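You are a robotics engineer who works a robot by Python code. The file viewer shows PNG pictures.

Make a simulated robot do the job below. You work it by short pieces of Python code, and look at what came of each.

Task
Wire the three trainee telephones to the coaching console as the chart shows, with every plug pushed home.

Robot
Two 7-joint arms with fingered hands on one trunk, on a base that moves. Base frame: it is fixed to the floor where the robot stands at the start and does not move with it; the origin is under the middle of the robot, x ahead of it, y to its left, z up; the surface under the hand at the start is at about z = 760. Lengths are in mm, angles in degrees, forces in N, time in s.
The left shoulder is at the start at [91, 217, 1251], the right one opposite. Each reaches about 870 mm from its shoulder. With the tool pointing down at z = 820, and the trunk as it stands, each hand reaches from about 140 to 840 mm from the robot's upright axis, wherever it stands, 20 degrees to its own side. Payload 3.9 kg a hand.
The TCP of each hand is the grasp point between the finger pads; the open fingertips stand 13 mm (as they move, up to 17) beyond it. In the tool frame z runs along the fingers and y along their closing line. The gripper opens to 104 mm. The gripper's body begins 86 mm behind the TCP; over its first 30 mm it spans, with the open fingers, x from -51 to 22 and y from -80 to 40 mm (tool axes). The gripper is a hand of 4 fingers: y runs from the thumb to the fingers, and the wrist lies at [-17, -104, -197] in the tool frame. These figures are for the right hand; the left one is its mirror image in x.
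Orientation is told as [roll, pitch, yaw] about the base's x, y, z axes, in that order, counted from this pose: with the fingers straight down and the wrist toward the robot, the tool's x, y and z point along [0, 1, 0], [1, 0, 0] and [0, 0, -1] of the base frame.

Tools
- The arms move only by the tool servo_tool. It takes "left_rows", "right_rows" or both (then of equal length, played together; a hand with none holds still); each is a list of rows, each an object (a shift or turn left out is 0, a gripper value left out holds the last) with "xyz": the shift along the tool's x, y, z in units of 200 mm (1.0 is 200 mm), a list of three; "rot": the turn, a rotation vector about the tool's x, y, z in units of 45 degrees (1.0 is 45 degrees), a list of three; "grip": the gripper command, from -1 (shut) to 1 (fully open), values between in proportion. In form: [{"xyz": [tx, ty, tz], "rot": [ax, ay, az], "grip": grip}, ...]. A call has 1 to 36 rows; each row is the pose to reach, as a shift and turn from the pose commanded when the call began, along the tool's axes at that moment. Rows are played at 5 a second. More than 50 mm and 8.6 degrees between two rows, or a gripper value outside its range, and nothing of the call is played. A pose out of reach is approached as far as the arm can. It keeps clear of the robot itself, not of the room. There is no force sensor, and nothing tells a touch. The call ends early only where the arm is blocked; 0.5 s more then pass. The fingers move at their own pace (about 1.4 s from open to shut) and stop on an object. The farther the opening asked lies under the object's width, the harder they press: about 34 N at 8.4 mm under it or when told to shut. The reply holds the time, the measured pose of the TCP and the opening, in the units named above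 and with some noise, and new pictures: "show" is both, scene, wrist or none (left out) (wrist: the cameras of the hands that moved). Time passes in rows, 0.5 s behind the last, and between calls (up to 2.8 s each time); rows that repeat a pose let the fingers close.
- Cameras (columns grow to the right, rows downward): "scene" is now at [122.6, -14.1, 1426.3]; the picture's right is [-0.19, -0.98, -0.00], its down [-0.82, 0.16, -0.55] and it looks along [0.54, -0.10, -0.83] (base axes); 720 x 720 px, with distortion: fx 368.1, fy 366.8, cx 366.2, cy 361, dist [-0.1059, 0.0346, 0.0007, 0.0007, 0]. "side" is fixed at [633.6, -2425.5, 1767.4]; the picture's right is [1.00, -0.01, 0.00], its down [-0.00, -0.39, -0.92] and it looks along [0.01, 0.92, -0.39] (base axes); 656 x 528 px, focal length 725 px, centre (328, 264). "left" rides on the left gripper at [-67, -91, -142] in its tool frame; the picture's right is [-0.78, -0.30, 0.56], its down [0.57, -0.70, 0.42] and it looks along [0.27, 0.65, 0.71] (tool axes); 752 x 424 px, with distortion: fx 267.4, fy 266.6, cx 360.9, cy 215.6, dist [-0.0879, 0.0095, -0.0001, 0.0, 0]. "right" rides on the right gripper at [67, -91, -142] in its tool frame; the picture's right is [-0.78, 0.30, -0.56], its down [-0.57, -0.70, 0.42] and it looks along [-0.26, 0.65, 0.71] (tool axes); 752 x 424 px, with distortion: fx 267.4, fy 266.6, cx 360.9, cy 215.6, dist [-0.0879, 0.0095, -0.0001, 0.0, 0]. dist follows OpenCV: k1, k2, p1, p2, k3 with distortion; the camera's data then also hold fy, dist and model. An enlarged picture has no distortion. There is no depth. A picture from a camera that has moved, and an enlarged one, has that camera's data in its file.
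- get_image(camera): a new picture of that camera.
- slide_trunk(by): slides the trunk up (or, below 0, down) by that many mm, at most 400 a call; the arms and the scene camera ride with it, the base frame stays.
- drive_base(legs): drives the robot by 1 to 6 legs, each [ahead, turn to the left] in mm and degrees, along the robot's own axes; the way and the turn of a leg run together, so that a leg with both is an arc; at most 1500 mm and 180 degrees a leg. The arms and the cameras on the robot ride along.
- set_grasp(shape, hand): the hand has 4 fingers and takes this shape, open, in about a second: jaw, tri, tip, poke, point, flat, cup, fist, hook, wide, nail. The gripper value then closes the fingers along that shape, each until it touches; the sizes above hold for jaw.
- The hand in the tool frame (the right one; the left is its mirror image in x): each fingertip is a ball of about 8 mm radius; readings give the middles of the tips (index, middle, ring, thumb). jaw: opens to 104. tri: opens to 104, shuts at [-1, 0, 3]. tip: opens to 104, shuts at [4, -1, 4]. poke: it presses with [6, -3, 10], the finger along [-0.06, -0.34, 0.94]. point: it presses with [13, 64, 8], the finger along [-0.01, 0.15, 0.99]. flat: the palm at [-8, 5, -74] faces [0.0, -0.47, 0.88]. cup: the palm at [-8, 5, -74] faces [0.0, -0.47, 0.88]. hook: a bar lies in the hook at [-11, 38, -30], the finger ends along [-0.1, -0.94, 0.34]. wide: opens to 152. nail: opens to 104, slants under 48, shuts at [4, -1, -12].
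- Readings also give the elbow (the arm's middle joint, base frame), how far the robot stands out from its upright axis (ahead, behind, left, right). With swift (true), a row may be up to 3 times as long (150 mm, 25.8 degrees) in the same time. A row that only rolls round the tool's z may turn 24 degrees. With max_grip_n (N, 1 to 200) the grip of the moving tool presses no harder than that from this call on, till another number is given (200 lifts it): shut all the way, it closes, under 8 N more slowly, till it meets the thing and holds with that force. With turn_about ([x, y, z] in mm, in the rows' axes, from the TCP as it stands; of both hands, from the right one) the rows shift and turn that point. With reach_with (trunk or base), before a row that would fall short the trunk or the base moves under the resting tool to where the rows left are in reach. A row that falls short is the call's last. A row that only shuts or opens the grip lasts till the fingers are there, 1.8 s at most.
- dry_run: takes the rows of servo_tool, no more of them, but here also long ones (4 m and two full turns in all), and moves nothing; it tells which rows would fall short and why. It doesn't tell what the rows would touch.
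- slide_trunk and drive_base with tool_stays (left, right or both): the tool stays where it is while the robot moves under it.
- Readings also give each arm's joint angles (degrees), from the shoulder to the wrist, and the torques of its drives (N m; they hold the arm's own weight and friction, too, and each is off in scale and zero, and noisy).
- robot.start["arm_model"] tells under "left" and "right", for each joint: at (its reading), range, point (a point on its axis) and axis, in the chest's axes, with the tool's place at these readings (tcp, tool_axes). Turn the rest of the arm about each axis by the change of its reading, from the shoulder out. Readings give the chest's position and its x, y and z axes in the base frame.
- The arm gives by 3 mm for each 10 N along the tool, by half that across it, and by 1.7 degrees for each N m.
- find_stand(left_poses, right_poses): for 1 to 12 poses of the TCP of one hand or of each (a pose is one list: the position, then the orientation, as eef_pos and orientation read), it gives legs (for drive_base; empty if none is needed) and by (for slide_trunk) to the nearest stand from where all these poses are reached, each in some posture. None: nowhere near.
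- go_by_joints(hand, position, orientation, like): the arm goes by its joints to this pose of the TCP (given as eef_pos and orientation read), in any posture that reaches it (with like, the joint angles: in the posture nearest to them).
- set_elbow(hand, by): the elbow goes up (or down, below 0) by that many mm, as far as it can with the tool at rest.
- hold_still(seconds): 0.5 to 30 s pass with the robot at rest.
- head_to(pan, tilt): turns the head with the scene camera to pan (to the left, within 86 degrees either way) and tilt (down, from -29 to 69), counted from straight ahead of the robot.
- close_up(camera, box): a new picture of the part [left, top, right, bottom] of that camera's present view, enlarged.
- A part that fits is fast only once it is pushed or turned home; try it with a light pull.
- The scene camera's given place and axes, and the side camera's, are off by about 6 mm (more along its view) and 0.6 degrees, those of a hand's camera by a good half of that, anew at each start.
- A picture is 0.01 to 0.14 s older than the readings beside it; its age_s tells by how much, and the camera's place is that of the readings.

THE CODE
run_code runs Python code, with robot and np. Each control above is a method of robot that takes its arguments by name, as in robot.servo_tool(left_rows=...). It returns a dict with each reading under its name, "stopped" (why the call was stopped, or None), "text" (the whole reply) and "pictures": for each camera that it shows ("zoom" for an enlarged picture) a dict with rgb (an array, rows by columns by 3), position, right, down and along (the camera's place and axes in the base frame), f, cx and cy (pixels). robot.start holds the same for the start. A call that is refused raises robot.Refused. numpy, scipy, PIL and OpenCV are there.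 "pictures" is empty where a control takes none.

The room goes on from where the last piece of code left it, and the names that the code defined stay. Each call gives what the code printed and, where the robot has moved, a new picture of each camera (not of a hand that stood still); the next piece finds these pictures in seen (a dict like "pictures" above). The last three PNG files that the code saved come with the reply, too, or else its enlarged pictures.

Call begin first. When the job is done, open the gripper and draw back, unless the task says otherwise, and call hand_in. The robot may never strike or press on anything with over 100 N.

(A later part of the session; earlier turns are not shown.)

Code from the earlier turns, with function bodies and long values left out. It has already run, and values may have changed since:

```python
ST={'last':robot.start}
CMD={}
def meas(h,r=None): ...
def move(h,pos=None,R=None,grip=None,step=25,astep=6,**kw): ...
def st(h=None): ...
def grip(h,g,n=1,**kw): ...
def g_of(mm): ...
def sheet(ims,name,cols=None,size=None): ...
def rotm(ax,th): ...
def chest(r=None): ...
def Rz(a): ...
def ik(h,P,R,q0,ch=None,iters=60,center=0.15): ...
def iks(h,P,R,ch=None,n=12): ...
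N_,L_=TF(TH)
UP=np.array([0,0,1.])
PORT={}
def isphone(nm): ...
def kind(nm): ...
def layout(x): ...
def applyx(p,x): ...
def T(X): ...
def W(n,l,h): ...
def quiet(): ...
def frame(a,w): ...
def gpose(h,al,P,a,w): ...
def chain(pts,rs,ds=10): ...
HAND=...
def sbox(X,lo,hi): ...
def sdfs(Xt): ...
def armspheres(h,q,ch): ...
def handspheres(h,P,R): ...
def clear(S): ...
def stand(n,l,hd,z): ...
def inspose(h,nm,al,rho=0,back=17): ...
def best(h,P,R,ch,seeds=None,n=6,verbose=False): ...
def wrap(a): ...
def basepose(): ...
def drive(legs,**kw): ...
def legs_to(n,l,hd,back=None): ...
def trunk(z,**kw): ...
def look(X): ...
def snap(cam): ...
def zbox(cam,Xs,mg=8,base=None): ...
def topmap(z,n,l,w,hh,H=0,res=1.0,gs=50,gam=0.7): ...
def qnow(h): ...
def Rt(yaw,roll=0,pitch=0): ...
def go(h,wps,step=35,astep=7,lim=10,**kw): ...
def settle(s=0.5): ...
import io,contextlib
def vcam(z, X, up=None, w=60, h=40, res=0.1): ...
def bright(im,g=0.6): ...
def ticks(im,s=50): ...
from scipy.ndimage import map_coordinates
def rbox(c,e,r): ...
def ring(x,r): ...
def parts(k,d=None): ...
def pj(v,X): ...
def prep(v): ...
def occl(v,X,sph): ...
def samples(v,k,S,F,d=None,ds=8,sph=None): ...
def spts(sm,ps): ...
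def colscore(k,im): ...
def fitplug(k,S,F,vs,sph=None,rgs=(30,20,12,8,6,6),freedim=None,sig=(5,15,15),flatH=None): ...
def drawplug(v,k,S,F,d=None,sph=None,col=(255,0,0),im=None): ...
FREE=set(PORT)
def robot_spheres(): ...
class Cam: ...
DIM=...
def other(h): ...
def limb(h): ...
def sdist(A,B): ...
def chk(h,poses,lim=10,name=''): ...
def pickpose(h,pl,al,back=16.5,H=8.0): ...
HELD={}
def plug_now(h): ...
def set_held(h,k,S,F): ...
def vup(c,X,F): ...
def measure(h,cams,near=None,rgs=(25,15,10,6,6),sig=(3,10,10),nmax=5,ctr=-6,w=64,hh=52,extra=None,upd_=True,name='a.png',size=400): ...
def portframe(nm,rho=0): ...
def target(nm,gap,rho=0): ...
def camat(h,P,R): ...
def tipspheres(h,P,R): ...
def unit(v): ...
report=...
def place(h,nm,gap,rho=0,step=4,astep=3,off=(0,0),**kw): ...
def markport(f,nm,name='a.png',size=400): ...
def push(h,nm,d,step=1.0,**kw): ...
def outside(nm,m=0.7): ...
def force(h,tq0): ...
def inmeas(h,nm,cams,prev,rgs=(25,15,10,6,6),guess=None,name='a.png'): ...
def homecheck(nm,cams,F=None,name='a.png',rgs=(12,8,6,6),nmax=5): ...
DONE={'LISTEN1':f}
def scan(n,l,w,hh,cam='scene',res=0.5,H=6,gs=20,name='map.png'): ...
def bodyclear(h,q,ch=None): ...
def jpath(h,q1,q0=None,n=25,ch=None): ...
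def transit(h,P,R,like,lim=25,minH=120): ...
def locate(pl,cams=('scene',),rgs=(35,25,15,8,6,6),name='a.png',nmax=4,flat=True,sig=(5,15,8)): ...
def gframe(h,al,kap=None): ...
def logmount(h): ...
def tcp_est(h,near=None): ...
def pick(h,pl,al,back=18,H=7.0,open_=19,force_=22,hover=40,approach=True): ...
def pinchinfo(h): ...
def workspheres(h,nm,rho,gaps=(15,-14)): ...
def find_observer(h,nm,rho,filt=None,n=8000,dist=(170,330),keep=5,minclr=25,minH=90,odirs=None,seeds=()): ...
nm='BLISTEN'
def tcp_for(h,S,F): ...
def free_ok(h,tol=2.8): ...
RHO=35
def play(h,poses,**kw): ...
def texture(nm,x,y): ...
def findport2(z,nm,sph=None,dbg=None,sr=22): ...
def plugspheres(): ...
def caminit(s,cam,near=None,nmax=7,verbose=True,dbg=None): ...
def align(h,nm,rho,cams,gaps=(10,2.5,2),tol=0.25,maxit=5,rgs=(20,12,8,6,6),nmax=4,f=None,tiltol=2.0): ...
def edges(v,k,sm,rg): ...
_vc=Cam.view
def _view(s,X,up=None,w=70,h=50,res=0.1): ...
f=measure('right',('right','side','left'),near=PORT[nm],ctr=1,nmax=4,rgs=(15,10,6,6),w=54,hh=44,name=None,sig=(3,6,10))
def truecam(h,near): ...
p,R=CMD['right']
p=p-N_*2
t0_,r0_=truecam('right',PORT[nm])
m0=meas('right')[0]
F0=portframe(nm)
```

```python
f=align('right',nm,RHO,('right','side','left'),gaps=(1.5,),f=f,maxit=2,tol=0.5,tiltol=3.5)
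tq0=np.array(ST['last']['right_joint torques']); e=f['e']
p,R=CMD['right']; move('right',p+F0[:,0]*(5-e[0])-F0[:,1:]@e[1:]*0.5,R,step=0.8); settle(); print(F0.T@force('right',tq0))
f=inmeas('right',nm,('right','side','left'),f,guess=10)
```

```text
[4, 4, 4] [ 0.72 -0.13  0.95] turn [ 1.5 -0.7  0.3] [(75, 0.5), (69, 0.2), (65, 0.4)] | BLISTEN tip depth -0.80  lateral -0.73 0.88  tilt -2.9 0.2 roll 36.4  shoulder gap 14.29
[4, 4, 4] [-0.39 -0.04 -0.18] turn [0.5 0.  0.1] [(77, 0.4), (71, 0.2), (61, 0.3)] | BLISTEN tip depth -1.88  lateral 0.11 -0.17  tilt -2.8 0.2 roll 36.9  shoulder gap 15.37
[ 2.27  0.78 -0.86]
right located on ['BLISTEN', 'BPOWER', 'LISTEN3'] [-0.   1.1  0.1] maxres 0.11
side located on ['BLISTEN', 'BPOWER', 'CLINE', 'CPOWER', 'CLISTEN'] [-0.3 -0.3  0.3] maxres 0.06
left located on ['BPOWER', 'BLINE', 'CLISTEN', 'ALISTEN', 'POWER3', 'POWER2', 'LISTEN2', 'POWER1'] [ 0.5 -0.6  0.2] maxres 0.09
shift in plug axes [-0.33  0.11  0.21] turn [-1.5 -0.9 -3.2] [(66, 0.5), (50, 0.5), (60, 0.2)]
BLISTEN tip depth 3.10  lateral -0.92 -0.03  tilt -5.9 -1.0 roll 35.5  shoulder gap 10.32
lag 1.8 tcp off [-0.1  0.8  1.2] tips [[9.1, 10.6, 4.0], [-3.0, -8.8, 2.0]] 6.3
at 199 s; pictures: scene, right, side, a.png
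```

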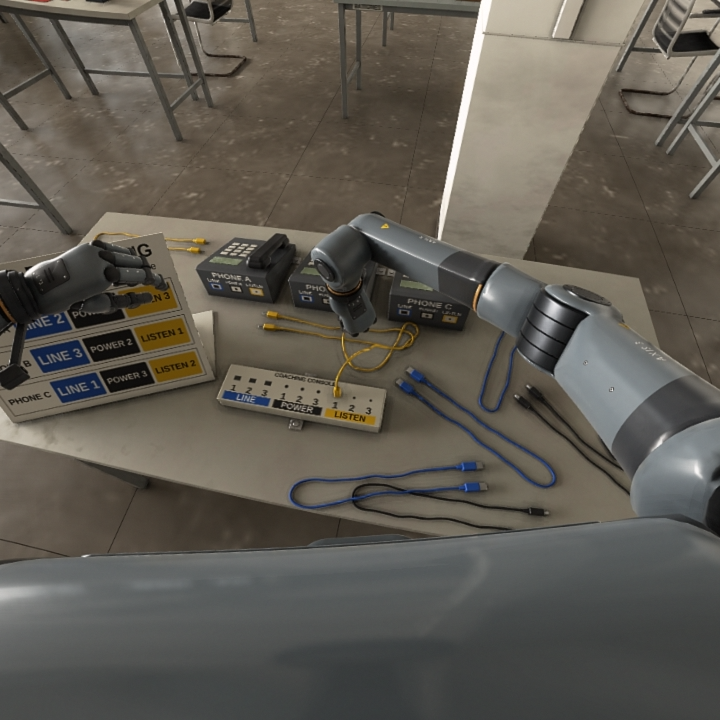

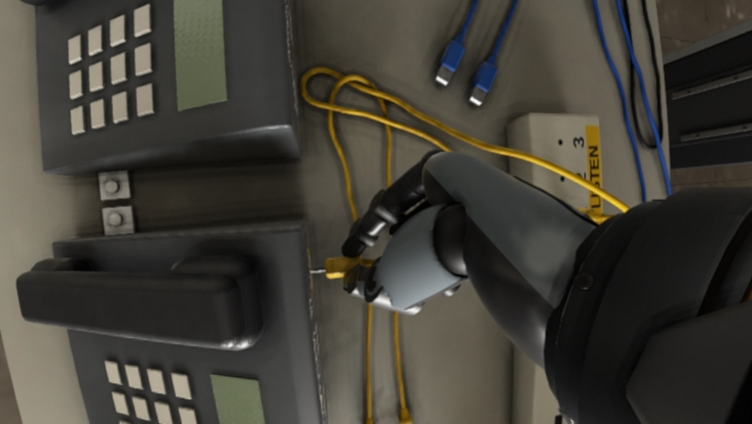

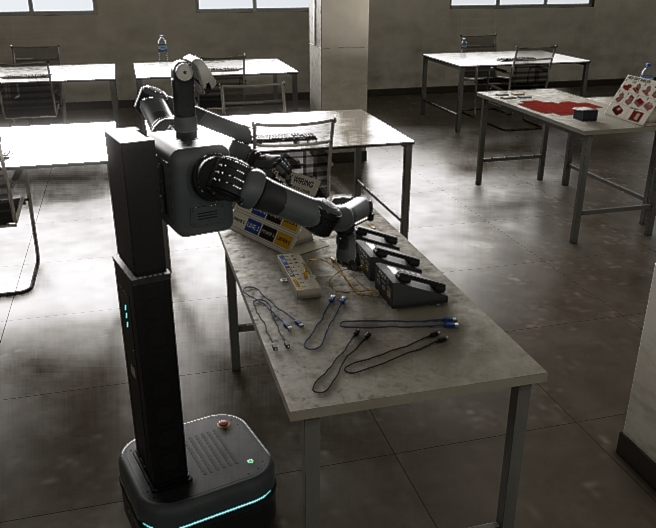

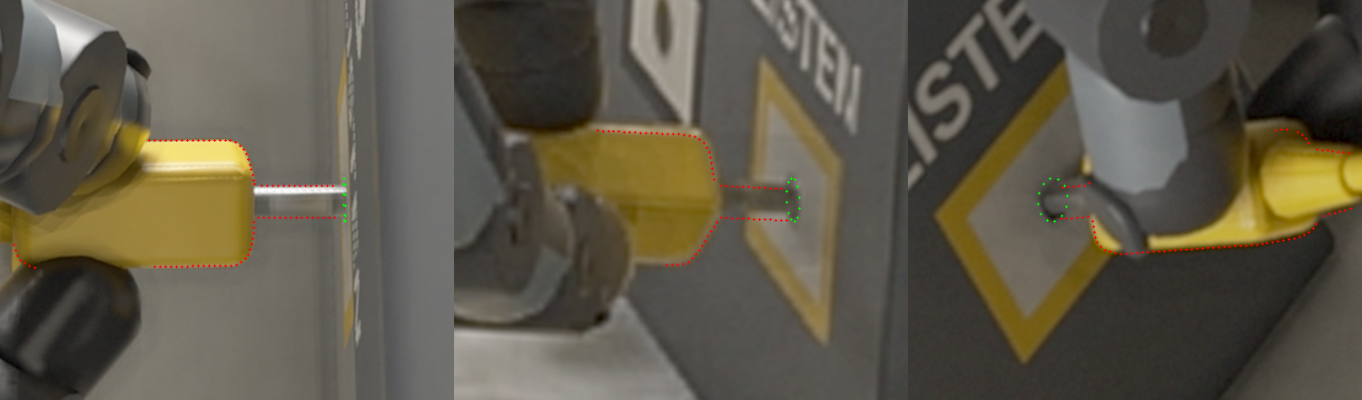

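```python
def quietly(fn,*a,**k):
    with contextlib.redirect_stdout(io.StringIO()) as o: r=fn(*a,**k)
    return r,o.getvalue().strip().split('\n')
def pushstep(h,nm,cams,f,d,tq0,gain=0.7,guess=None):
    F0=portframe(nm); a=F0.T@f['F'][:,0]; gap=-(f['S']-PORT[nm])@F0[:,0]; lat=np.clip(a[1:]*(gap+15)*gain,-2,2)
    p,R=CMD[h]; move(h,p+F0[:,1:]@lat+F0[:,0]*min(d,1),R,step=1); r=move(h,p+F0[:,1:]@lat+F0[:,0]*d,R,step=1); settle(); Fo=F0.T@force(h,tq0)
    g,ls=quietly(inmeas,h,nm,cams,f,guess=max(0,gap-d*0.6) if guess is None else guess,rgs=(30,20,12,6,6)); g['force']=Fo; g['gap']=-(g['S']-PORT[nm])@F0[:,0]
    print('push %.1f lat'%d,lat.round(1),'F',Fo.round(1),'|',ls[-2],'|',ls[-1],g['rms']); return g
FREE.discard(nm)
f=pushstep('right',nm,('right','side','left'),f,4,tq0)
f=pushstep('right',nm,('right','side','left'),f,4,tq0)
```

```text
push 4.0 lat [-1.8 -0.3] F [ 2.6 -0.2 -1.9] | BLISTEN tip depth 6.30  lateral -0.50 0.42  tilt -0.5 -0.8 roll 33.3  shoulder gap 7.19 | lag 2.7 tcp off [-3.   0.4  1.7] tips [[7.7, 9.5, 3.0], [-3.7, -9.0, 1.8]] 6.5 [(61, 0.3), (53, 0.4), (50, 0.5)]
push 4.0 lat [-0.1 -0.2] F [ 6.8  0.1 -2. ] | BLISTEN tip depth 7.61  lateral -0.20 0.64  tilt -0.2 0.4 roll 33.2  shoulder gap 5.89 | lag 5.4 tcp off [-4.1 -0.2 -0.4] tips [[7.6, 11.3, 3.6], [-3.7, -9.0, 1.8]] 6.5 [(54, 0.3), (50, 0.3), (28, 0.8)]
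at 203 s; pictures: scene, right, side, a.png
```

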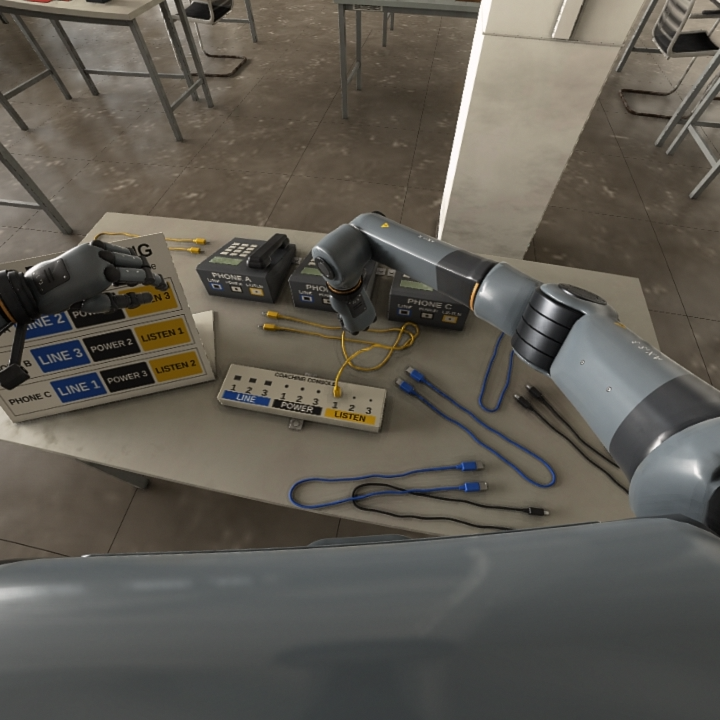

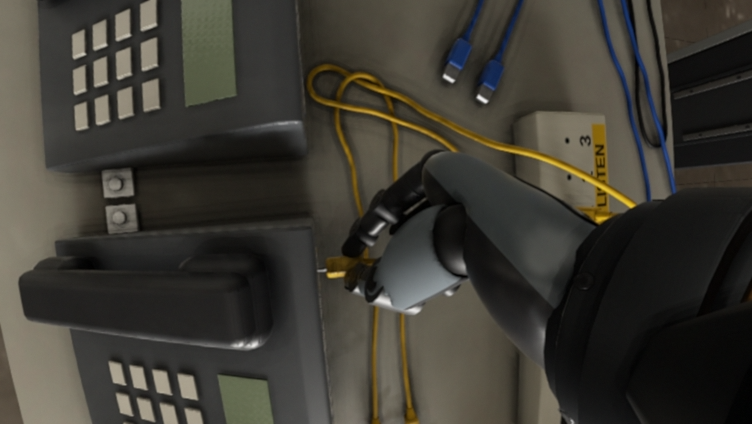

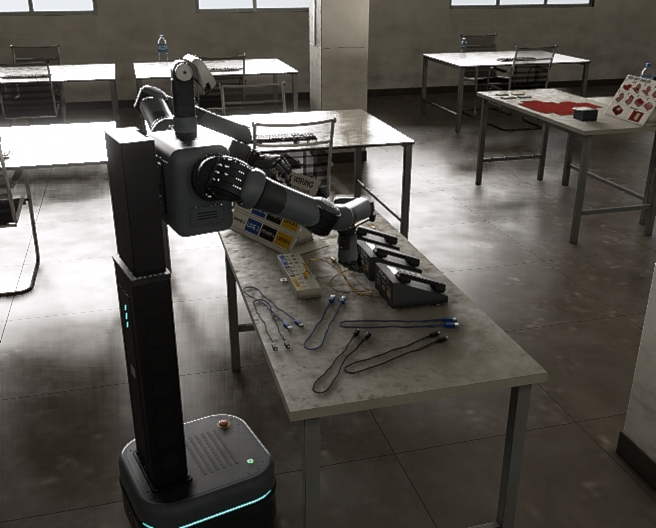

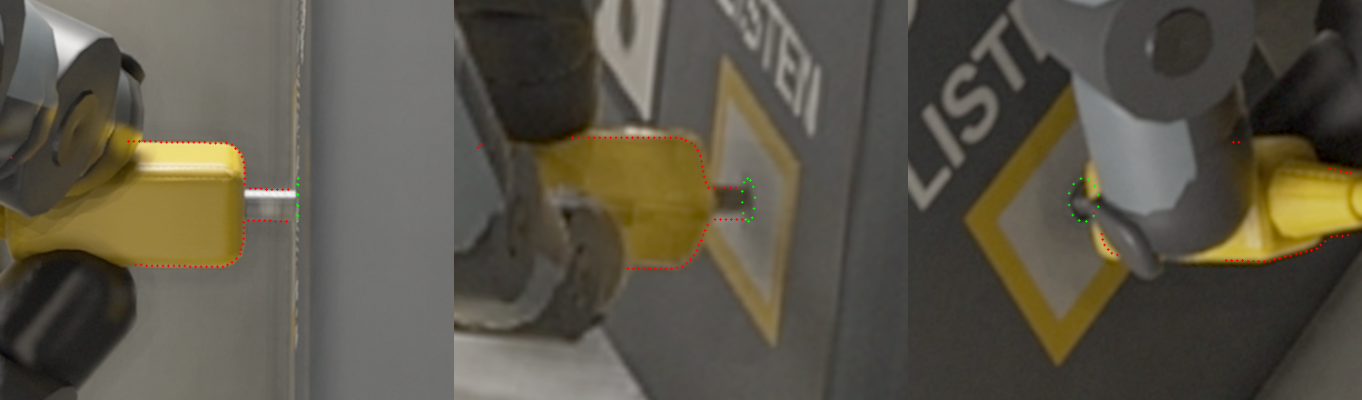

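```python
def seat(h,nm,cams,f,tq0,d=4,nmax=6,fmax=28):
    for i in range(nmax):
        f=pushstep(h,nm,cams,f,d,tq0)
        if f['gap']<0.5 or f['force'][0]>fmax or ST['last'][h+'_finger_gap']<2.5: break
    return f
f=seat('right',nm,('right','side','left'),f,tq0)
```

```text
push 4.0 lat [-0.1  0.1] F [10.5 -0.3 -2.2] | BLISTEN tip depth 9.24  lateral -0.63 0.00  tilt -1.3 0.1 roll 34.0  shoulder gap 4.25 | lag 7.8 tcp off [-6.   0.9  1.5] tips [[7.6, 11.3, 3.6], [-3.7, -9.0, 1.8]] 6.4 [(52, 0.2), (41, 0.3), (49, 0.4)]
push 4.0 lat [-0.3  0. ] F [11.  -0.8 -1.3] | BLISTEN tip depth 13.21  lateral -0.81 -0.12  tilt -0.8 -0.4 roll 34.5  shoulder gap 0.29 | lag 7.8 tcp off [-6.8  0.1  0.6] tips [[7.6, 11.3, 3.6], [-3.7, -9.0, 1.8]] 6.4 [(42, 0.1), (37, 0.4), (38, 0.5)]
at 207 s; pictures: scene, right, side, a.png
```

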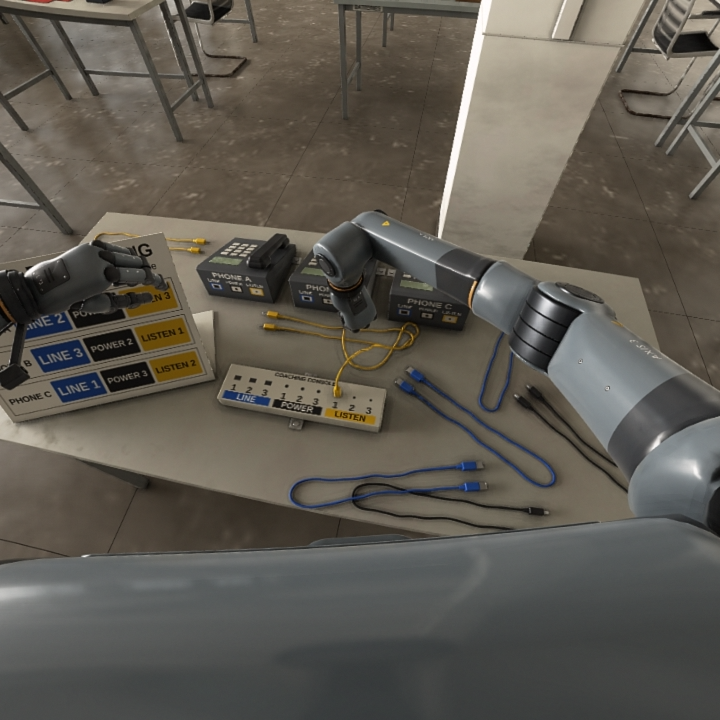

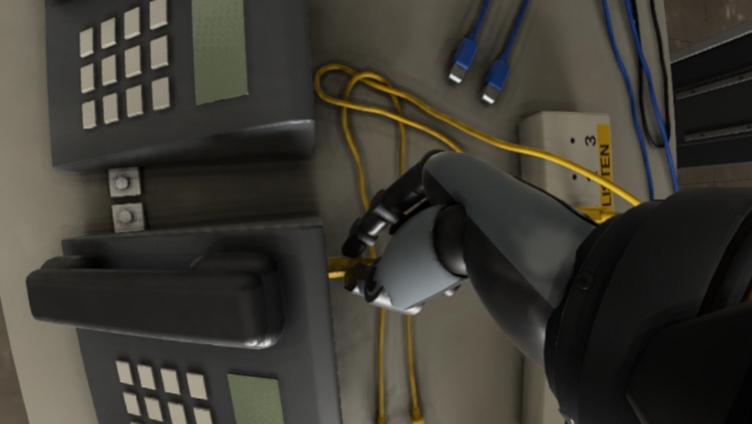

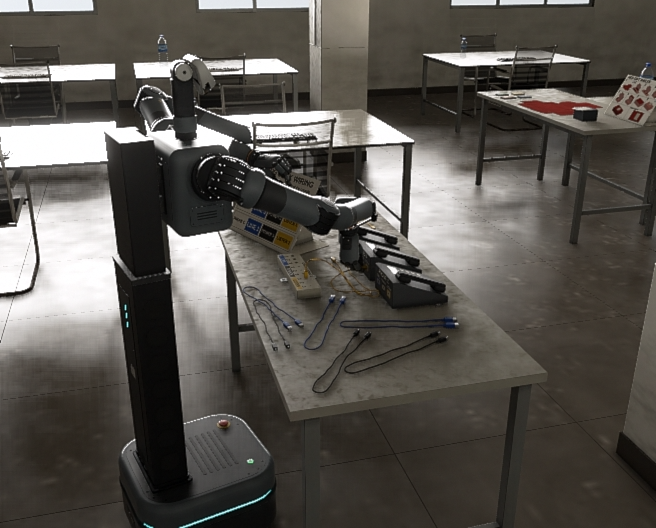

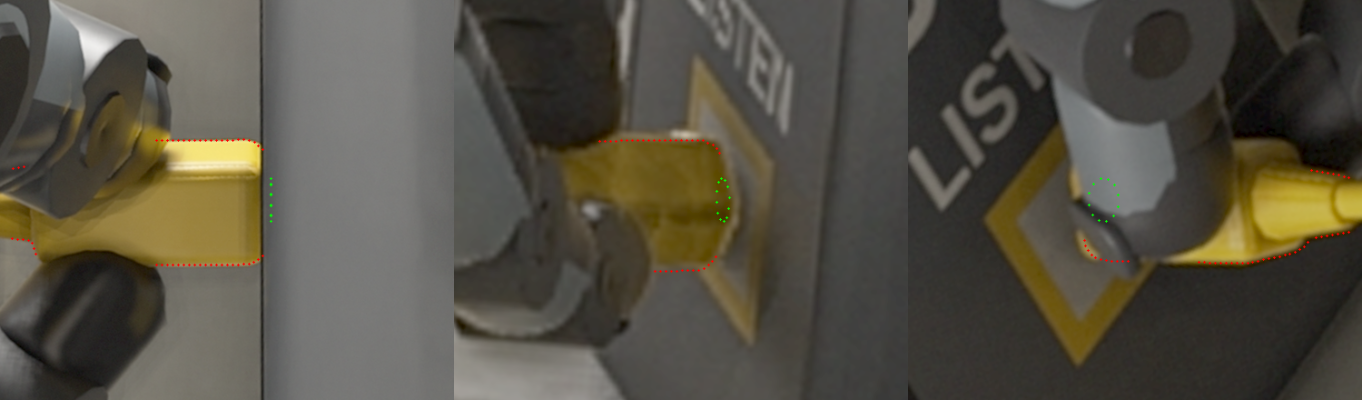

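```python
def finish(h,nm,cams,f,tq0,rho=0,extra=2,open_=22,check=None,pull=1.0):
    F0=portframe(nm,rho); a,w=F0[:,0],F0[:,1]
    push(h,nm,extra); settle(); F1=a@force(h,tq0); off=-(meas(h)[0]-CMD[h][0])@a
    push(h,nm,-(off+1+pull),step=1.5); settle(); F2=a@force(h,tq0); print('pressed %.1f N, pulled %.1f N'%(F1,F2))
    push(h,nm,pull+0.5); grip(h,g_of(open_+DIM[kind(nm)][2]-12),3); HELD[h]=None; FREE.discard(nm)
    p,R=CMD[h]
    if isphone(nm): move(h,p+w*25-a*6,R,step=6); move(h,p+w*40+UP*50-a*30,R,step=15)
    else: move(h,p+w*25+UP*12,R,step=6); move(h,p+w*55+UP*55,R,step=15)
    settle(); DONE[nm]=None
    g=homecheck(nm,check or cams,F=frame(a,f['F'][:,1])); DONE[nm]=dict(S=g['S'],F=g['F']); return g
g=finish('right',nm,('right','side','left'),f,tq0,RHO)
```

```text
pressed 14.4 N, pulled -2.6 N
BLISTEN tip depth 13.55  lateral -0.75 -0.16  tilt -0.5 0.0 roll 37.3  shoulder gap -0.05
[(99, 0.1), (97, 0.3), (87, 0.7)]
at 217 s; pictures: scene, right, side, a.png
```

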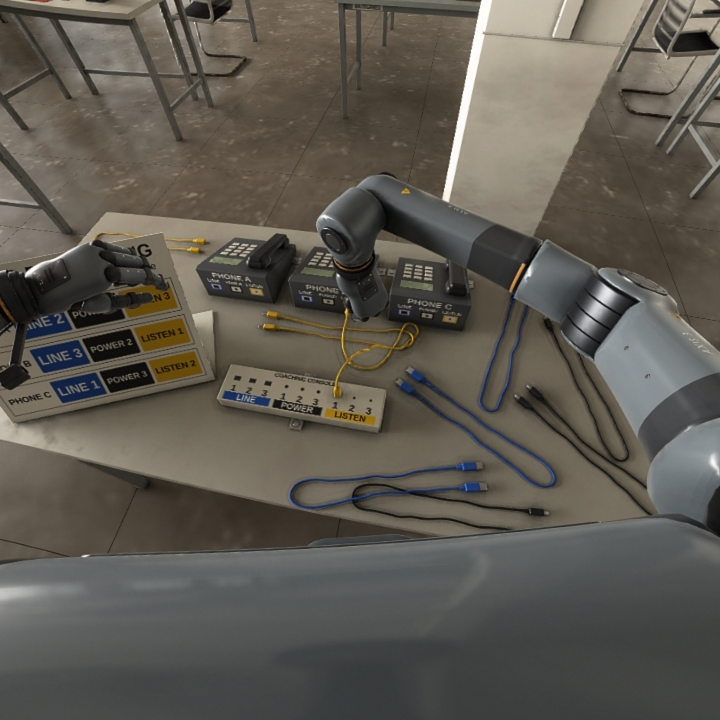

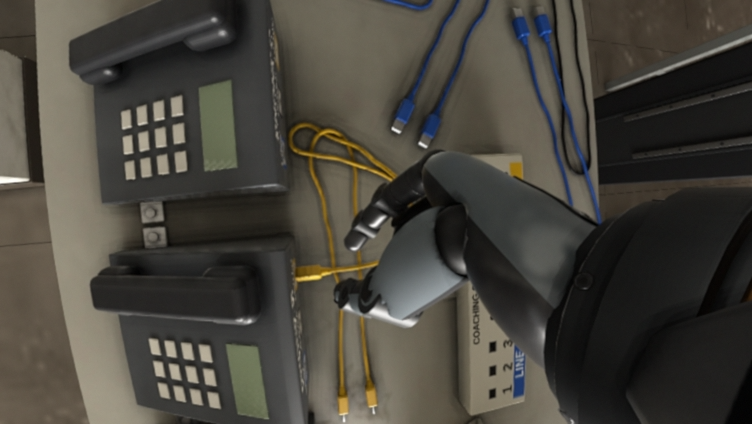

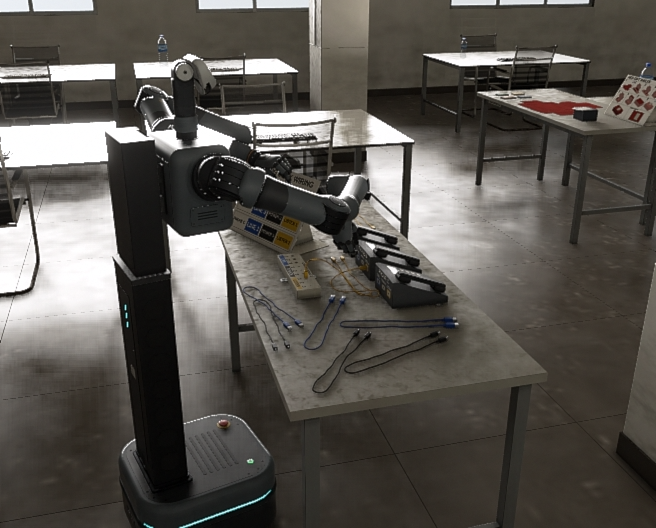

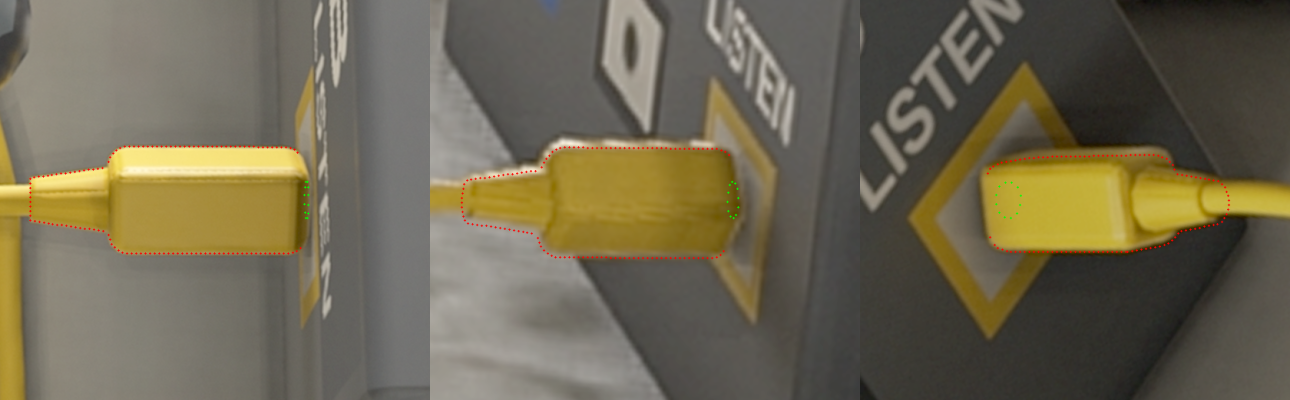

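```python
_samples=samples
def samples(v,k,S,F,d=None,ds=8,sph=None):
    o=_samples(v,k,S,F,d,ds,sph)
    if v.get('cam')=='side' and k!='POWER' and len(o):
        up=np.array([v['right'][2],v['down'][2]]); o=o[~((o[:,0]!=1)&(o[:,6:8]@up>0.6))]
    return o
p,R=CMD['right']; go('right',[(W(120,-330,260),R)]); settle()
im=scan(110,-90,380,230,res=0.3,name=None)
z=zbox('left',[W(60,-240,0),W(215,-240,0),W(60,-20,0),W(215,-20,0),W(100,-70,130)],3)
sheet([im],'map.png'); sheet([bright(z['rgb'])],'a.png')
```

```text
at 220 s; pictures: scene, right, side, map.png, a.png
```

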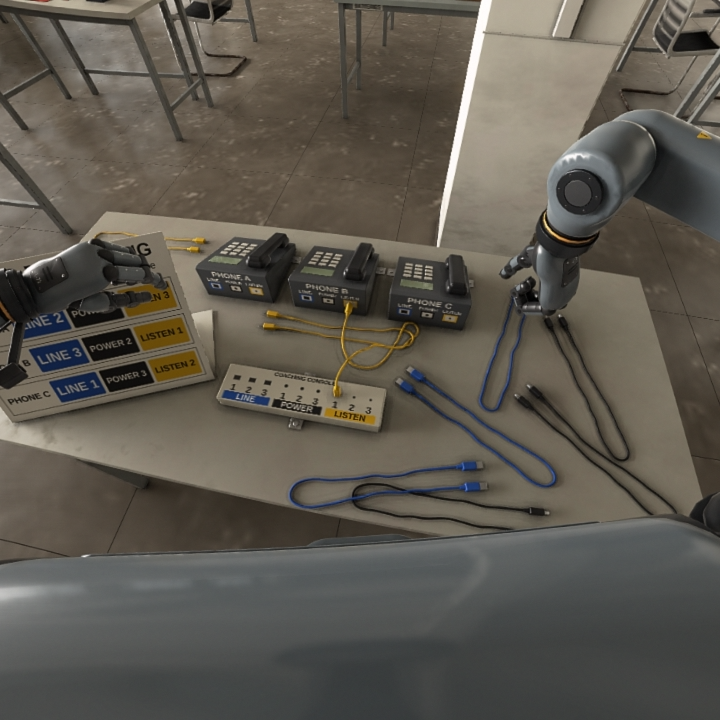

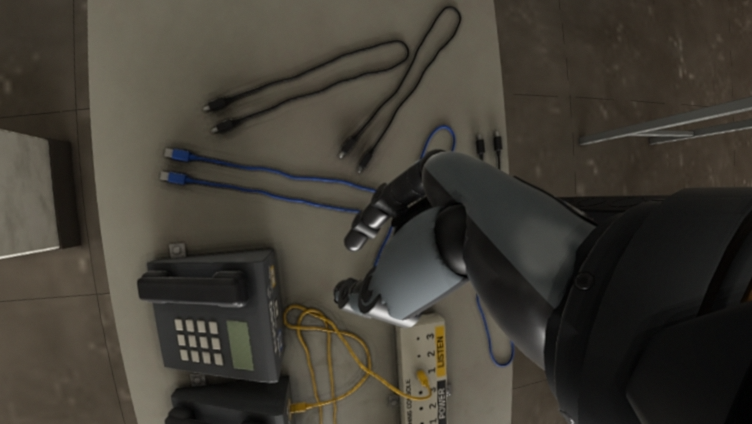

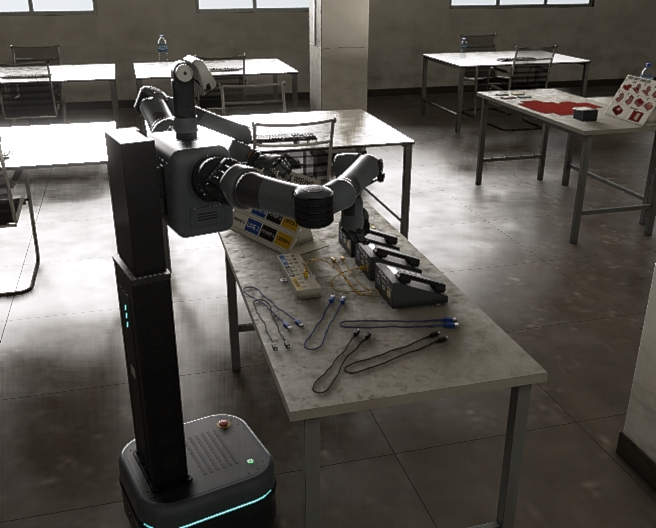

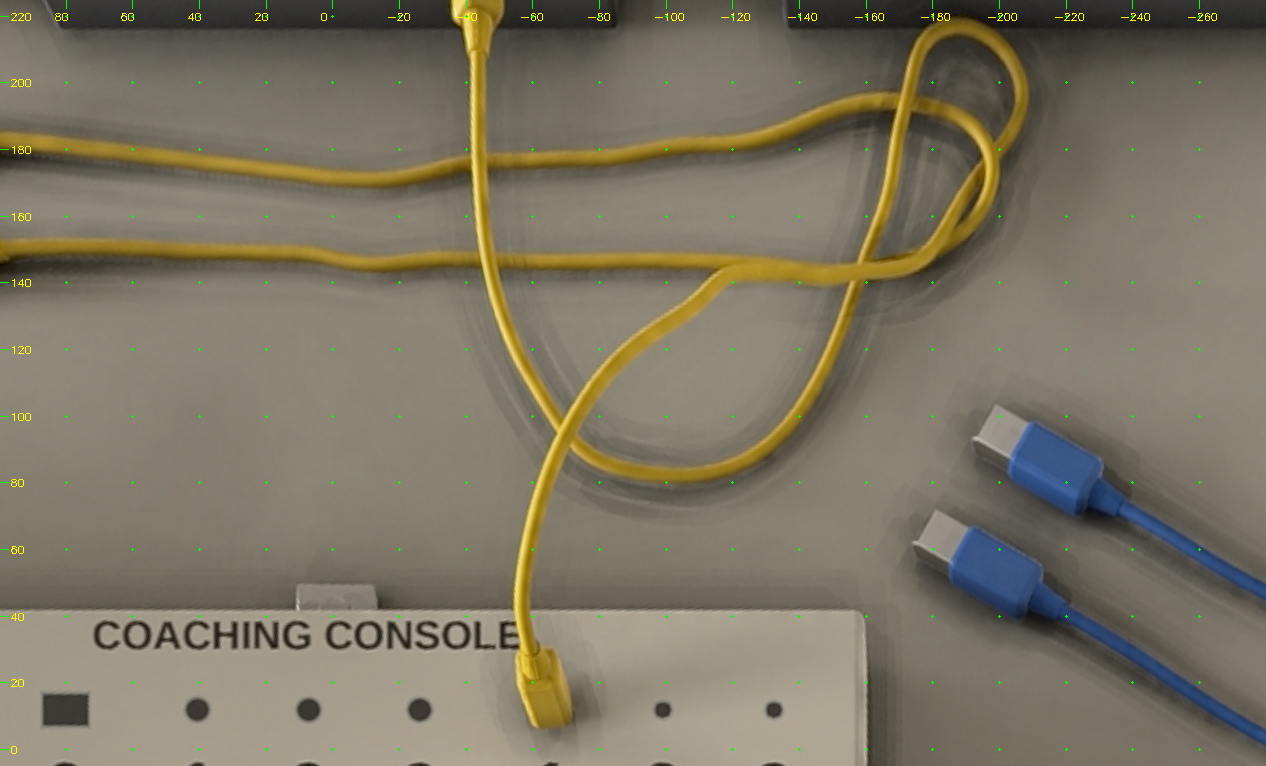

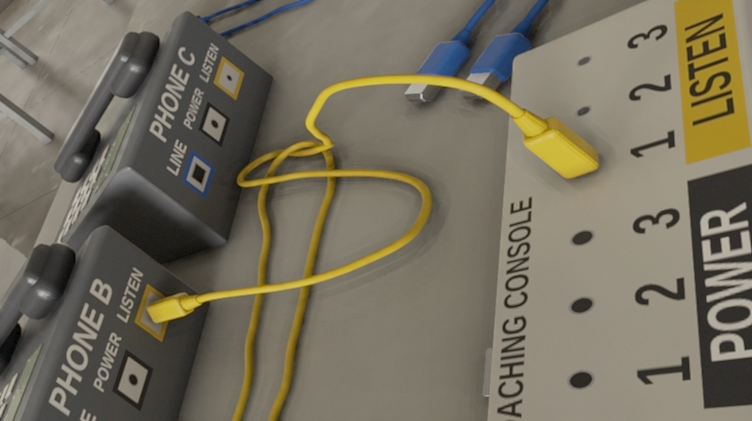

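```python
def best(h,P,R,ch,seeds=None,n=6,verbose=False):
    sols=iks(h,P,R,ch,n)
    for q0 in (seeds or []):
        q,err,marg,pts=ik(h,P,R,q0,ch)
        if err<3: sols.append((q,marg,pts))
    out=[]
    for q,m,pts in sols:
        c,k,_=clear(armspheres(h,q,ch)); bc=bodyclear(h,q,ch); out.append((min(m,c/2,bc/2+5,q[3]-15),m,c,k,q,T(pts[3]),bc))
    out.sort(key=lambda o:-o[0])
    if verbose:
        for o in out: print('  m %.0f clr %.0f %s'%o[1:4],'body %.0f'%o[6],o[4].round(),o[5].round())
    return out[0] if out else None
def fmt(b): return None if b is None else 'sc %.0f m %.0f clr %.0f body %.0f %s'%(b[0],b[1],b[2],b[6],b[4].round().astype(int).tolist())
PL=locate(dict(k='LISTEN',S=W(187,141,6),F=frame(L_,UP)),('scene','left'),flat=False)
PLn=locate(dict(k='LISTEN',S=W(150,139,6),F=frame(L_-N_*.1,UP)),('scene','left'),flat=False,name='b.png')
Pp,Rp=pickpose('right',PL,60,18,8.5); print({k:round(v) for k,v in clear(handspheres('right',Pp,Rp))[2].items()})
for rho in (30,45,60): print(rho,{k:round(v) for k,v in clear(handspheres('right',*inspose('right','ALISTEN',60,rho)))[2].items()},{k:round(v) for k,v in clear(handspheres('right',*inspose('right','APOWER',60,rho)))[2].items()})
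FAM2=[[60,20,-80,60,-120,60,0],[67,24,-93,78,-150,41,-55]]; FAM1=[[20,30,-80,100,-55,-55,40],[22,10,-58,83,0,-52,95]]
for stn in [(-420,20,10,1260),(-420,60,0,1260),(-400,-40,20,1260),(-440,120,0,1260)]:
    ch=stand(*stn); print(stn)
    print('  pick',fmt(best('right',Pp,Rp,ch,FAM2,n=3)))
    for nm_,al,rho in [('ALISTEN',60,45),('APOWER',60,55),('BLINE',60,0),('LISTEN3',57,60),('LINE1',57,0),('POWER3',57,-15)]:
        print('  ',nm_,fmt(best('right',*inspose('right',nm_,al,rho),ch,FAM1+FAM2,n=3)))
```

```text
plug at [184.2 138.1   6.4] dir 87.3 pitch -0.2 roll 0.6 [(136, 0.3), (146, 0.3)]
plug at [147.6 134.5   6.6] dir 93.7 pitch -0.0 roll 4.1 [(138, 0.5), (141, 0.5)]
{'table': 10, 'console': 93, 'chart': 91, 'A': 17, 'B': -6, 'C': 163}
30 {'table': 25, 'console': 91, 'chart': 40, 'A': 13, 'B': 45, 'C': 237} {'table': 25, 'console': 95, 'chart': -9, 'A': 13, 'B': 82, 'C': 286}
45 {'table': 17, 'console': 87, 'chart': 78, 'A': 13, 'B': 44, 'C': 229} {'table': 17, 'console': 89, 'chart': 33, 'A': 13, 'B': 75, 'C': 277}
60 {'table': 11, 'console': 83, 'chart': 109, 'A': 13, 'B': 42, 'C': 187} {'table': 11, 'console': 84, 'chart': 64, 'A': 13, 'B': 70, 'C': 232}
(-420, 20, 10, 1260)
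  pick sc 32 m 32 clr 85 body 55 [20, 9, -41, 74, -4, -51, 92]
   ALISTEN sc 36 m 43 clr 77 body 177 [66, 20, -86, 51, -107, 50, 4]
   APOWER sc 29 m 38 clr 58 body 169 [69, 15, -94, 44, -91, 37, -1]
   BLINE sc 19 m 30 clr 38 body 164 [76, 7, -106, 36, -107, 81, 2]
   LISTEN3 sc 34 m 55 clr 69 body 261 [12, 74, -68, 88, -10, 60, -20]
   LINE1 sc 22 m 48 clr 45 body 103 [18, 33, -83, 96, -65, -50, 52]
   POWER3 sc 26 m 36 clr 51 body 83 [15, 54, -87, 108, -67, -64, 65]
(-420, 60, 0, 1260)
  pick sc 39 m 41 clr 78 body 114 [36, 18, -67, 72, 10, -46, 107]
   ALISTEN sc 29 m 34 clr 75 body 161 [67, 11, -86, 44, -104, 50, -6]
   APOWER sc 21 m 28 clr 56 body 155 [71, 5, -101, 36, -78, 36, -13]
   BLINE sc 11 m 20 clr 37 body 145 [75, -3, -102, 26, -114, 80, -7]
   LISTEN3 sc 28 m 42 clr 57 body 246 [13, 59, -53, 74, -32, 73, -6]
   LINE1 sc 23 m 49 clr 45 body 106 [20, 33, -84, 95, -68, -41, 53]
   POWER3 sc 26 m 40 clr 52 body 95 [-25, 28, -34, 104, -110, -11, 67]
(-400, -40, 20, 1260)
  pick sc 23 m 28 clr 84 body 36 [12, 5, -33, 78, -14, -55, 94]
   ALISTEN sc 40 m 49 clr 81 body 190 [67, 26, -90, 58, -108, 50, 17]
   APOWER sc 35 m 41 clr 69 body 185 [68, 23, -101, 73, 57, -39, -131]
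   BLINE sc 20 m 33 clr 41 body 175 [77, 12, -111, 43, -99, 82, 10]
   LISTEN3 sc 35 m 46 clr 70 body 223 [-12, 73, -49, 98, -12, 51, -22]
   LINE1 sc 22 m 50 clr 44 body 93 [16, 29, -82, 94, -63, -59, 50]
   POWER3 sc 24 m 37 clr 47 body 70 [0, 47, -76, 107, -71, -68, 58]
(-440, 120, 0, 1260)
  pick sc 36 m 36 clr 92 body 77 [25, 13, -44, 72, 8, -46, 81]
   ALISTEN sc 33 m 42 clr 74 body 174 [65, 19, -83, 48, -104, 49, -12]
   APOWER sc 27 m 36 clr 55 body 149 [57, 13, -68, 43, -109, 47, -19]
   BLINE sc 18 m 30 clr 37 body 164 [75, 7, -104, 36, -113, 77, -7]
   LISTEN3 sc 35 m 38 clr 69 body 261 [33, 67, -87, 67, -7, 77, -21]
   LINE1 sc 27 m 27 clr 87 body 104 [41, 45, -93, 117, 135, 52, -134]
   POWER3 sc 32 m 32 clr 67 body 61 [-34, 14, -25, 107, -39, 4, -17]
at 220 s; pictures: a.png, b.png
```

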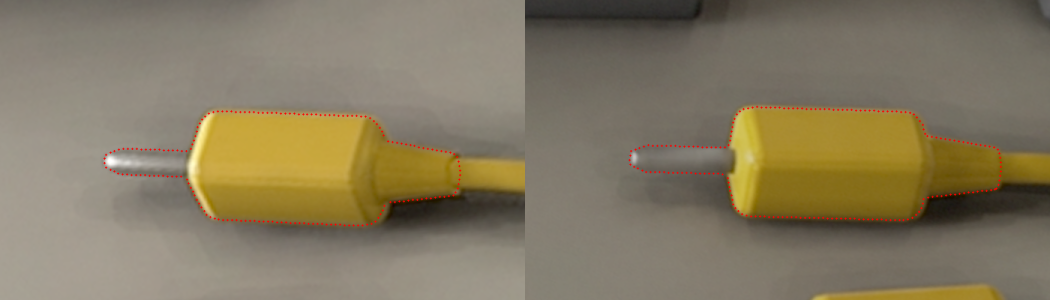

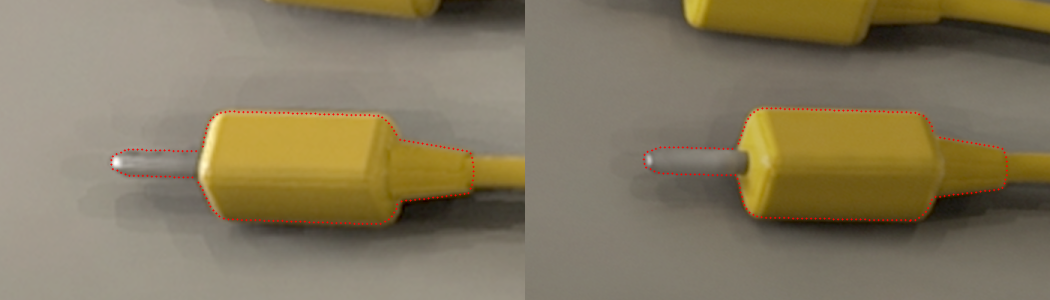

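```python
def sweep(legs):
    p,hd=basepose(); S=np.concatenate([limb('left'),limb('right')]); loc=(S[:,:3]-np.r_[p,0])@Rz(hd); w=(1e9,''); p=p.copy()
    for a,t in legs:
        n=int(max(abs(a)/20,abs(t)/3))+1
        for i in range(n):
            hd+=t/n/2; p+=a/n*np.array([np.cos(np.radians(hd)),np.sin(np.radians(hd))]); hd+=t/n/2
            c,k,_=clear(np.c_[loc@Rz(hd).T+np.r_[p,0],S[:,3]]); w=min(w,(c,k))
    return w
def goto_stand(n,l,hd,back=None,lim=40):
    lg=legs_to(n,l,hd,back); w=sweep(lg); print('legs',np.round(lg).tolist(),'sweep',w)
    if w[0]<lim: print('  not driven'); return None
    return drive(lg)
for al,dr in[(60,80),(65,80),(65,87),(70,87),(65,75)]:
    a=Rz(dr)@N_; P_,R_=gpose('right',al,W(183.4,120,8.5),a,UP); print(al,dr,{k:round(v) for k,v in clear(handspheres('right',P_,R_))[2].items()})
trunk(1370)
if goto_stand(-410,10,15,back=False): look(W(100,0,0))
st()
```

```text
60 80 {'table': 10, 'console': 88, 'chart': 83, 'A': 21, 'B': -2, 'C': 165}
65 80 {'table': 11, 'console': 94, 'chart': 69, 'A': 20, 'B': -2, 'C': 169}
65 87 {'table': 11, 'console': 98, 'chart': 76, 'A': 17, 'B': -6, 'C': 167}
70 87 {'table': 11, 'console': 103, 'chart': 61, 'A': 16, 'B': -4, 'C': 173}
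65 75 {'table': 11, 'console': 92, 'chart': 65, 'A': 23, 'B': 0, 'C': 172}
legs [[0.0, 75.0], [206.0, 0.0], [0.0, -74.0]] sweep (np.float64(126.4599991398236), 'chart')
stand [-410.    8.] 15.4 z 1370.2
left [450.5, 243.4, 1184.1] [20.3, -36.2, -41.8] gap 22.8 q [51.2, 111.3, -70.7, 113.5, -161.6, -39.8, -127.2] elb [0.0, 235.7, 1464.9]
right [711.1, -221.3, 1162.8] [8.2, 38.8, -108.6] gap 22.6 q [39.9, 83.2, -35.2, 115.4, -96.9, 91.3, 4.1] elb [570.6, -578.7, 1367.8]
t 231.8 base [164.9, -242.7, 30.2] chest [163.2, -242.7, 1370.2] head [-20.7, 63.4]
at 232 s; pictures: scene, right, left, side
```

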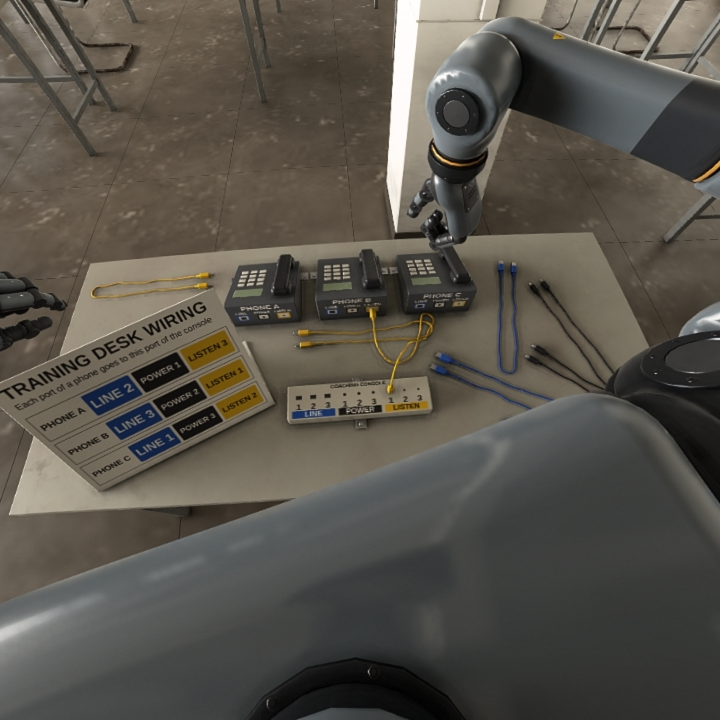

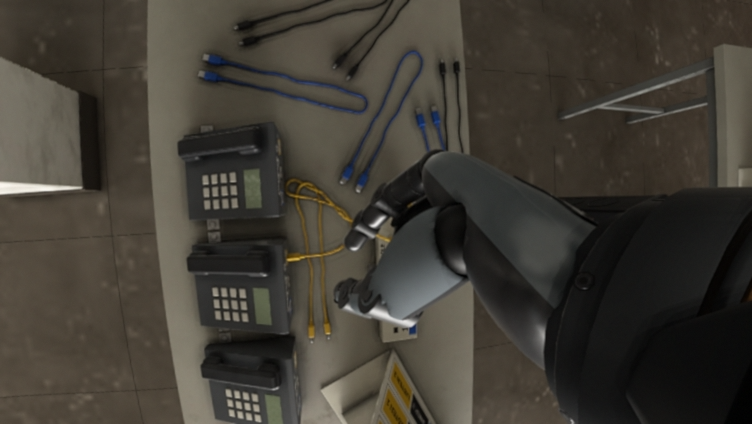

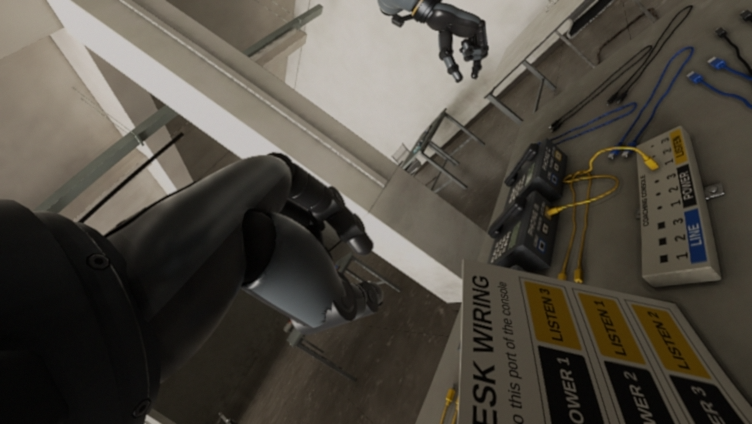

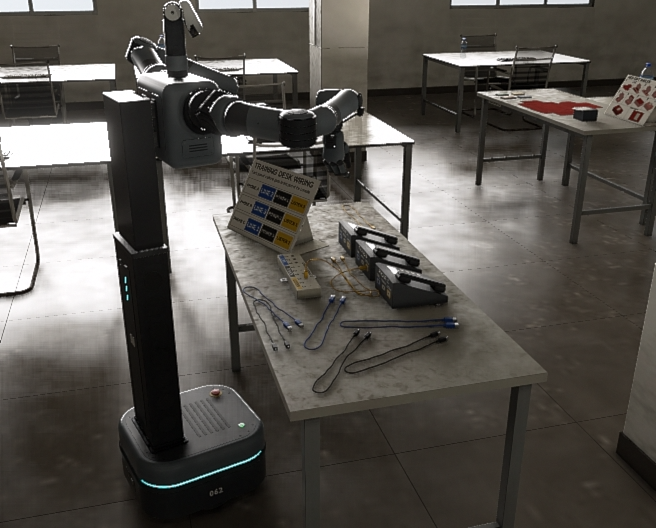

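```python
for al,dr,ro in[(65,70,0),(65,60,0),(75,70,0),(85,80,0),(85,70,0),(65,70,4),(75,70,4),(75,60,4)]:
    a=Rz(dr)@N_; P_,R_=gpose('right',al,W(183.4,124,9),a,rotm(a,np.radians(ro))@UP); Hs=handspheres('right',P_,R_); d=sdfs(T(Hs[:,:3]))['B']-Hs[:,3]
    print(al,dr,ro,{k:round(v) for k,v in clear(Hs)[2].items()},HAND[d.argmin()].round(),T(Hs[d.argmin(),:3]).round(),T(P_+R_@[0,0,-100]).round())
print('left'); 
for P_,R_ in [(W(-90,200,380),Rt(-20,20,-36)),(W(-100,330,430),Rt(0))]:
    print(fmt(best('left',P_,R_,stand(-410,8,15,1260),[qnow('left')],n=0)))
```

```text
65 70 0 {'table': 11, 'console': 91, 'chart': 57, 'A': 22, 'B': 3, 'C': 179} [ 12.  33. -42.   9.] [210.  91.  49.] [167.  79. 101.]
65 60 0 {'table': 11, 'console': 88, 'chart': 52, 'A': 26, 'B': 6, 'C': 186} [ 12.  34. -33.   8.] [206.  90.  41.] [160.  83. 101.]
75 70 0 {'table': 12, 'console': 102, 'chart': 37, 'A': 20, 'B': 4, 'C': 188} [ 13.  31. -77.  10.] [208.  92.  86.] [173.  95. 108.]
85 80 0 {'table': 13, 'console': 110, 'chart': 21, 'A': 13, 'B': 8, 'C': 196} [-11.  30. -78.   9.] [203.  89.  88.] [181. 111. 112.]
85 70 0 {'table': 13, 'console': 111, 'chart': 30, 'A': 17, 'B': 10, 'C': 198} [ 13.  31. -77.  10.] [212. 105.  89.] [179. 112. 112.]
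65 70 4 {'table': 9, 'console': 99, 'chart': 66, 'A': 22, 'B': 0, 'C': 176} [ 12.  33. -51.   9.] [211.  87.  54.] [173.  77. 101.]
75 70 4 {'table': 10, 'console': 111, 'chart': 47, 'A': 20, 'B': -2, 'C': 185} [ 13.  31. -77.  10.] [213.  90.  84.] [180.  93. 108.]
75 60 4 {'table': 10, 'console': 109, 'chart': 51, 'A': 25, 'B': 3, 'C': 190} [ 12.  33. -51.   9.] [209.  90.  58.] [174.  94. 108.]
left
None
None
at 232 s; pictures: none, as the robot has not moved
```

```python
trunk(1270,tool_stays='left'); st(); print(clear(limb('left'))[:2],clear(limb('right'))[:2])
a=Rz(82)@N_; Pd,Rd=gpose('right',85,W(183.6,124,8.5),a,rotm(a,np.radians(-2))@UP); print({k:round(v) for k,v in clear(handspheres('right',Pd,Rd))[2].items()})
b=best('right',Pd,Rd,chest(),FAM2+[qnow('right')],n=6,verbose=True)
quiet()
```

```text
left [450.7, 243.4, 1184.3] [20.2, -36.2, -41.8] gap 22.8 q [47.6, 121.1, -54.0, 116.9, -164.0, -41.8, -110.7] elb [-24.2, 202.8, 1401.3]
right [711.4, -220.3, 1063.6] [8.2, 38.8, -108.6] gap 22.6 q [39.9, 83.2, -35.3, 115.4, -96.9, 91.3, 4.2] elb [573.3, -574.4, 1267.3]
t 233.7 base [165.0, -242.7, 30.2] chest [162.6, -244.3, 1269.3] head [-20.7, 63.4]
(np.float64(159.87891359358738), 'chart') (np.float64(199.17518631378437), 'B')
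{'table': 14, 'console': 105, 'chart': 16, 'A': 12, 'B': 10, 'C': 197}
  m 36 clr 63 chart body 183 [  75.   18. -106.   58. -128.   62.  -58.] [   1. -108.  438.]
  m 38 clr 63 chart body 183 [  77.   18. -109.   58. -126.   61.  -57.] [   2. -103.  443.]
  m 38 clr 63 chart body 183 [  77.   17. -109.   58. -125.   60.  -57.] [   2. -102.  444.]
  m 38 clr 63 chart body 183 [  77.   17. -109.   58. -125.   60.  -57.] [   2. -102.  444.]
  m 27 clr 49 chart body 51 [ 28.   4. -47.  63. -15. -76.  99.] [-138. -135.  260.]
  m 12 clr 48 chart body 0 [  19.  -11.   -8.   73.  143.   70. -116.] [-190.  -94.  249.]
at 234 s; pictures: scene, right, side, n.png
```

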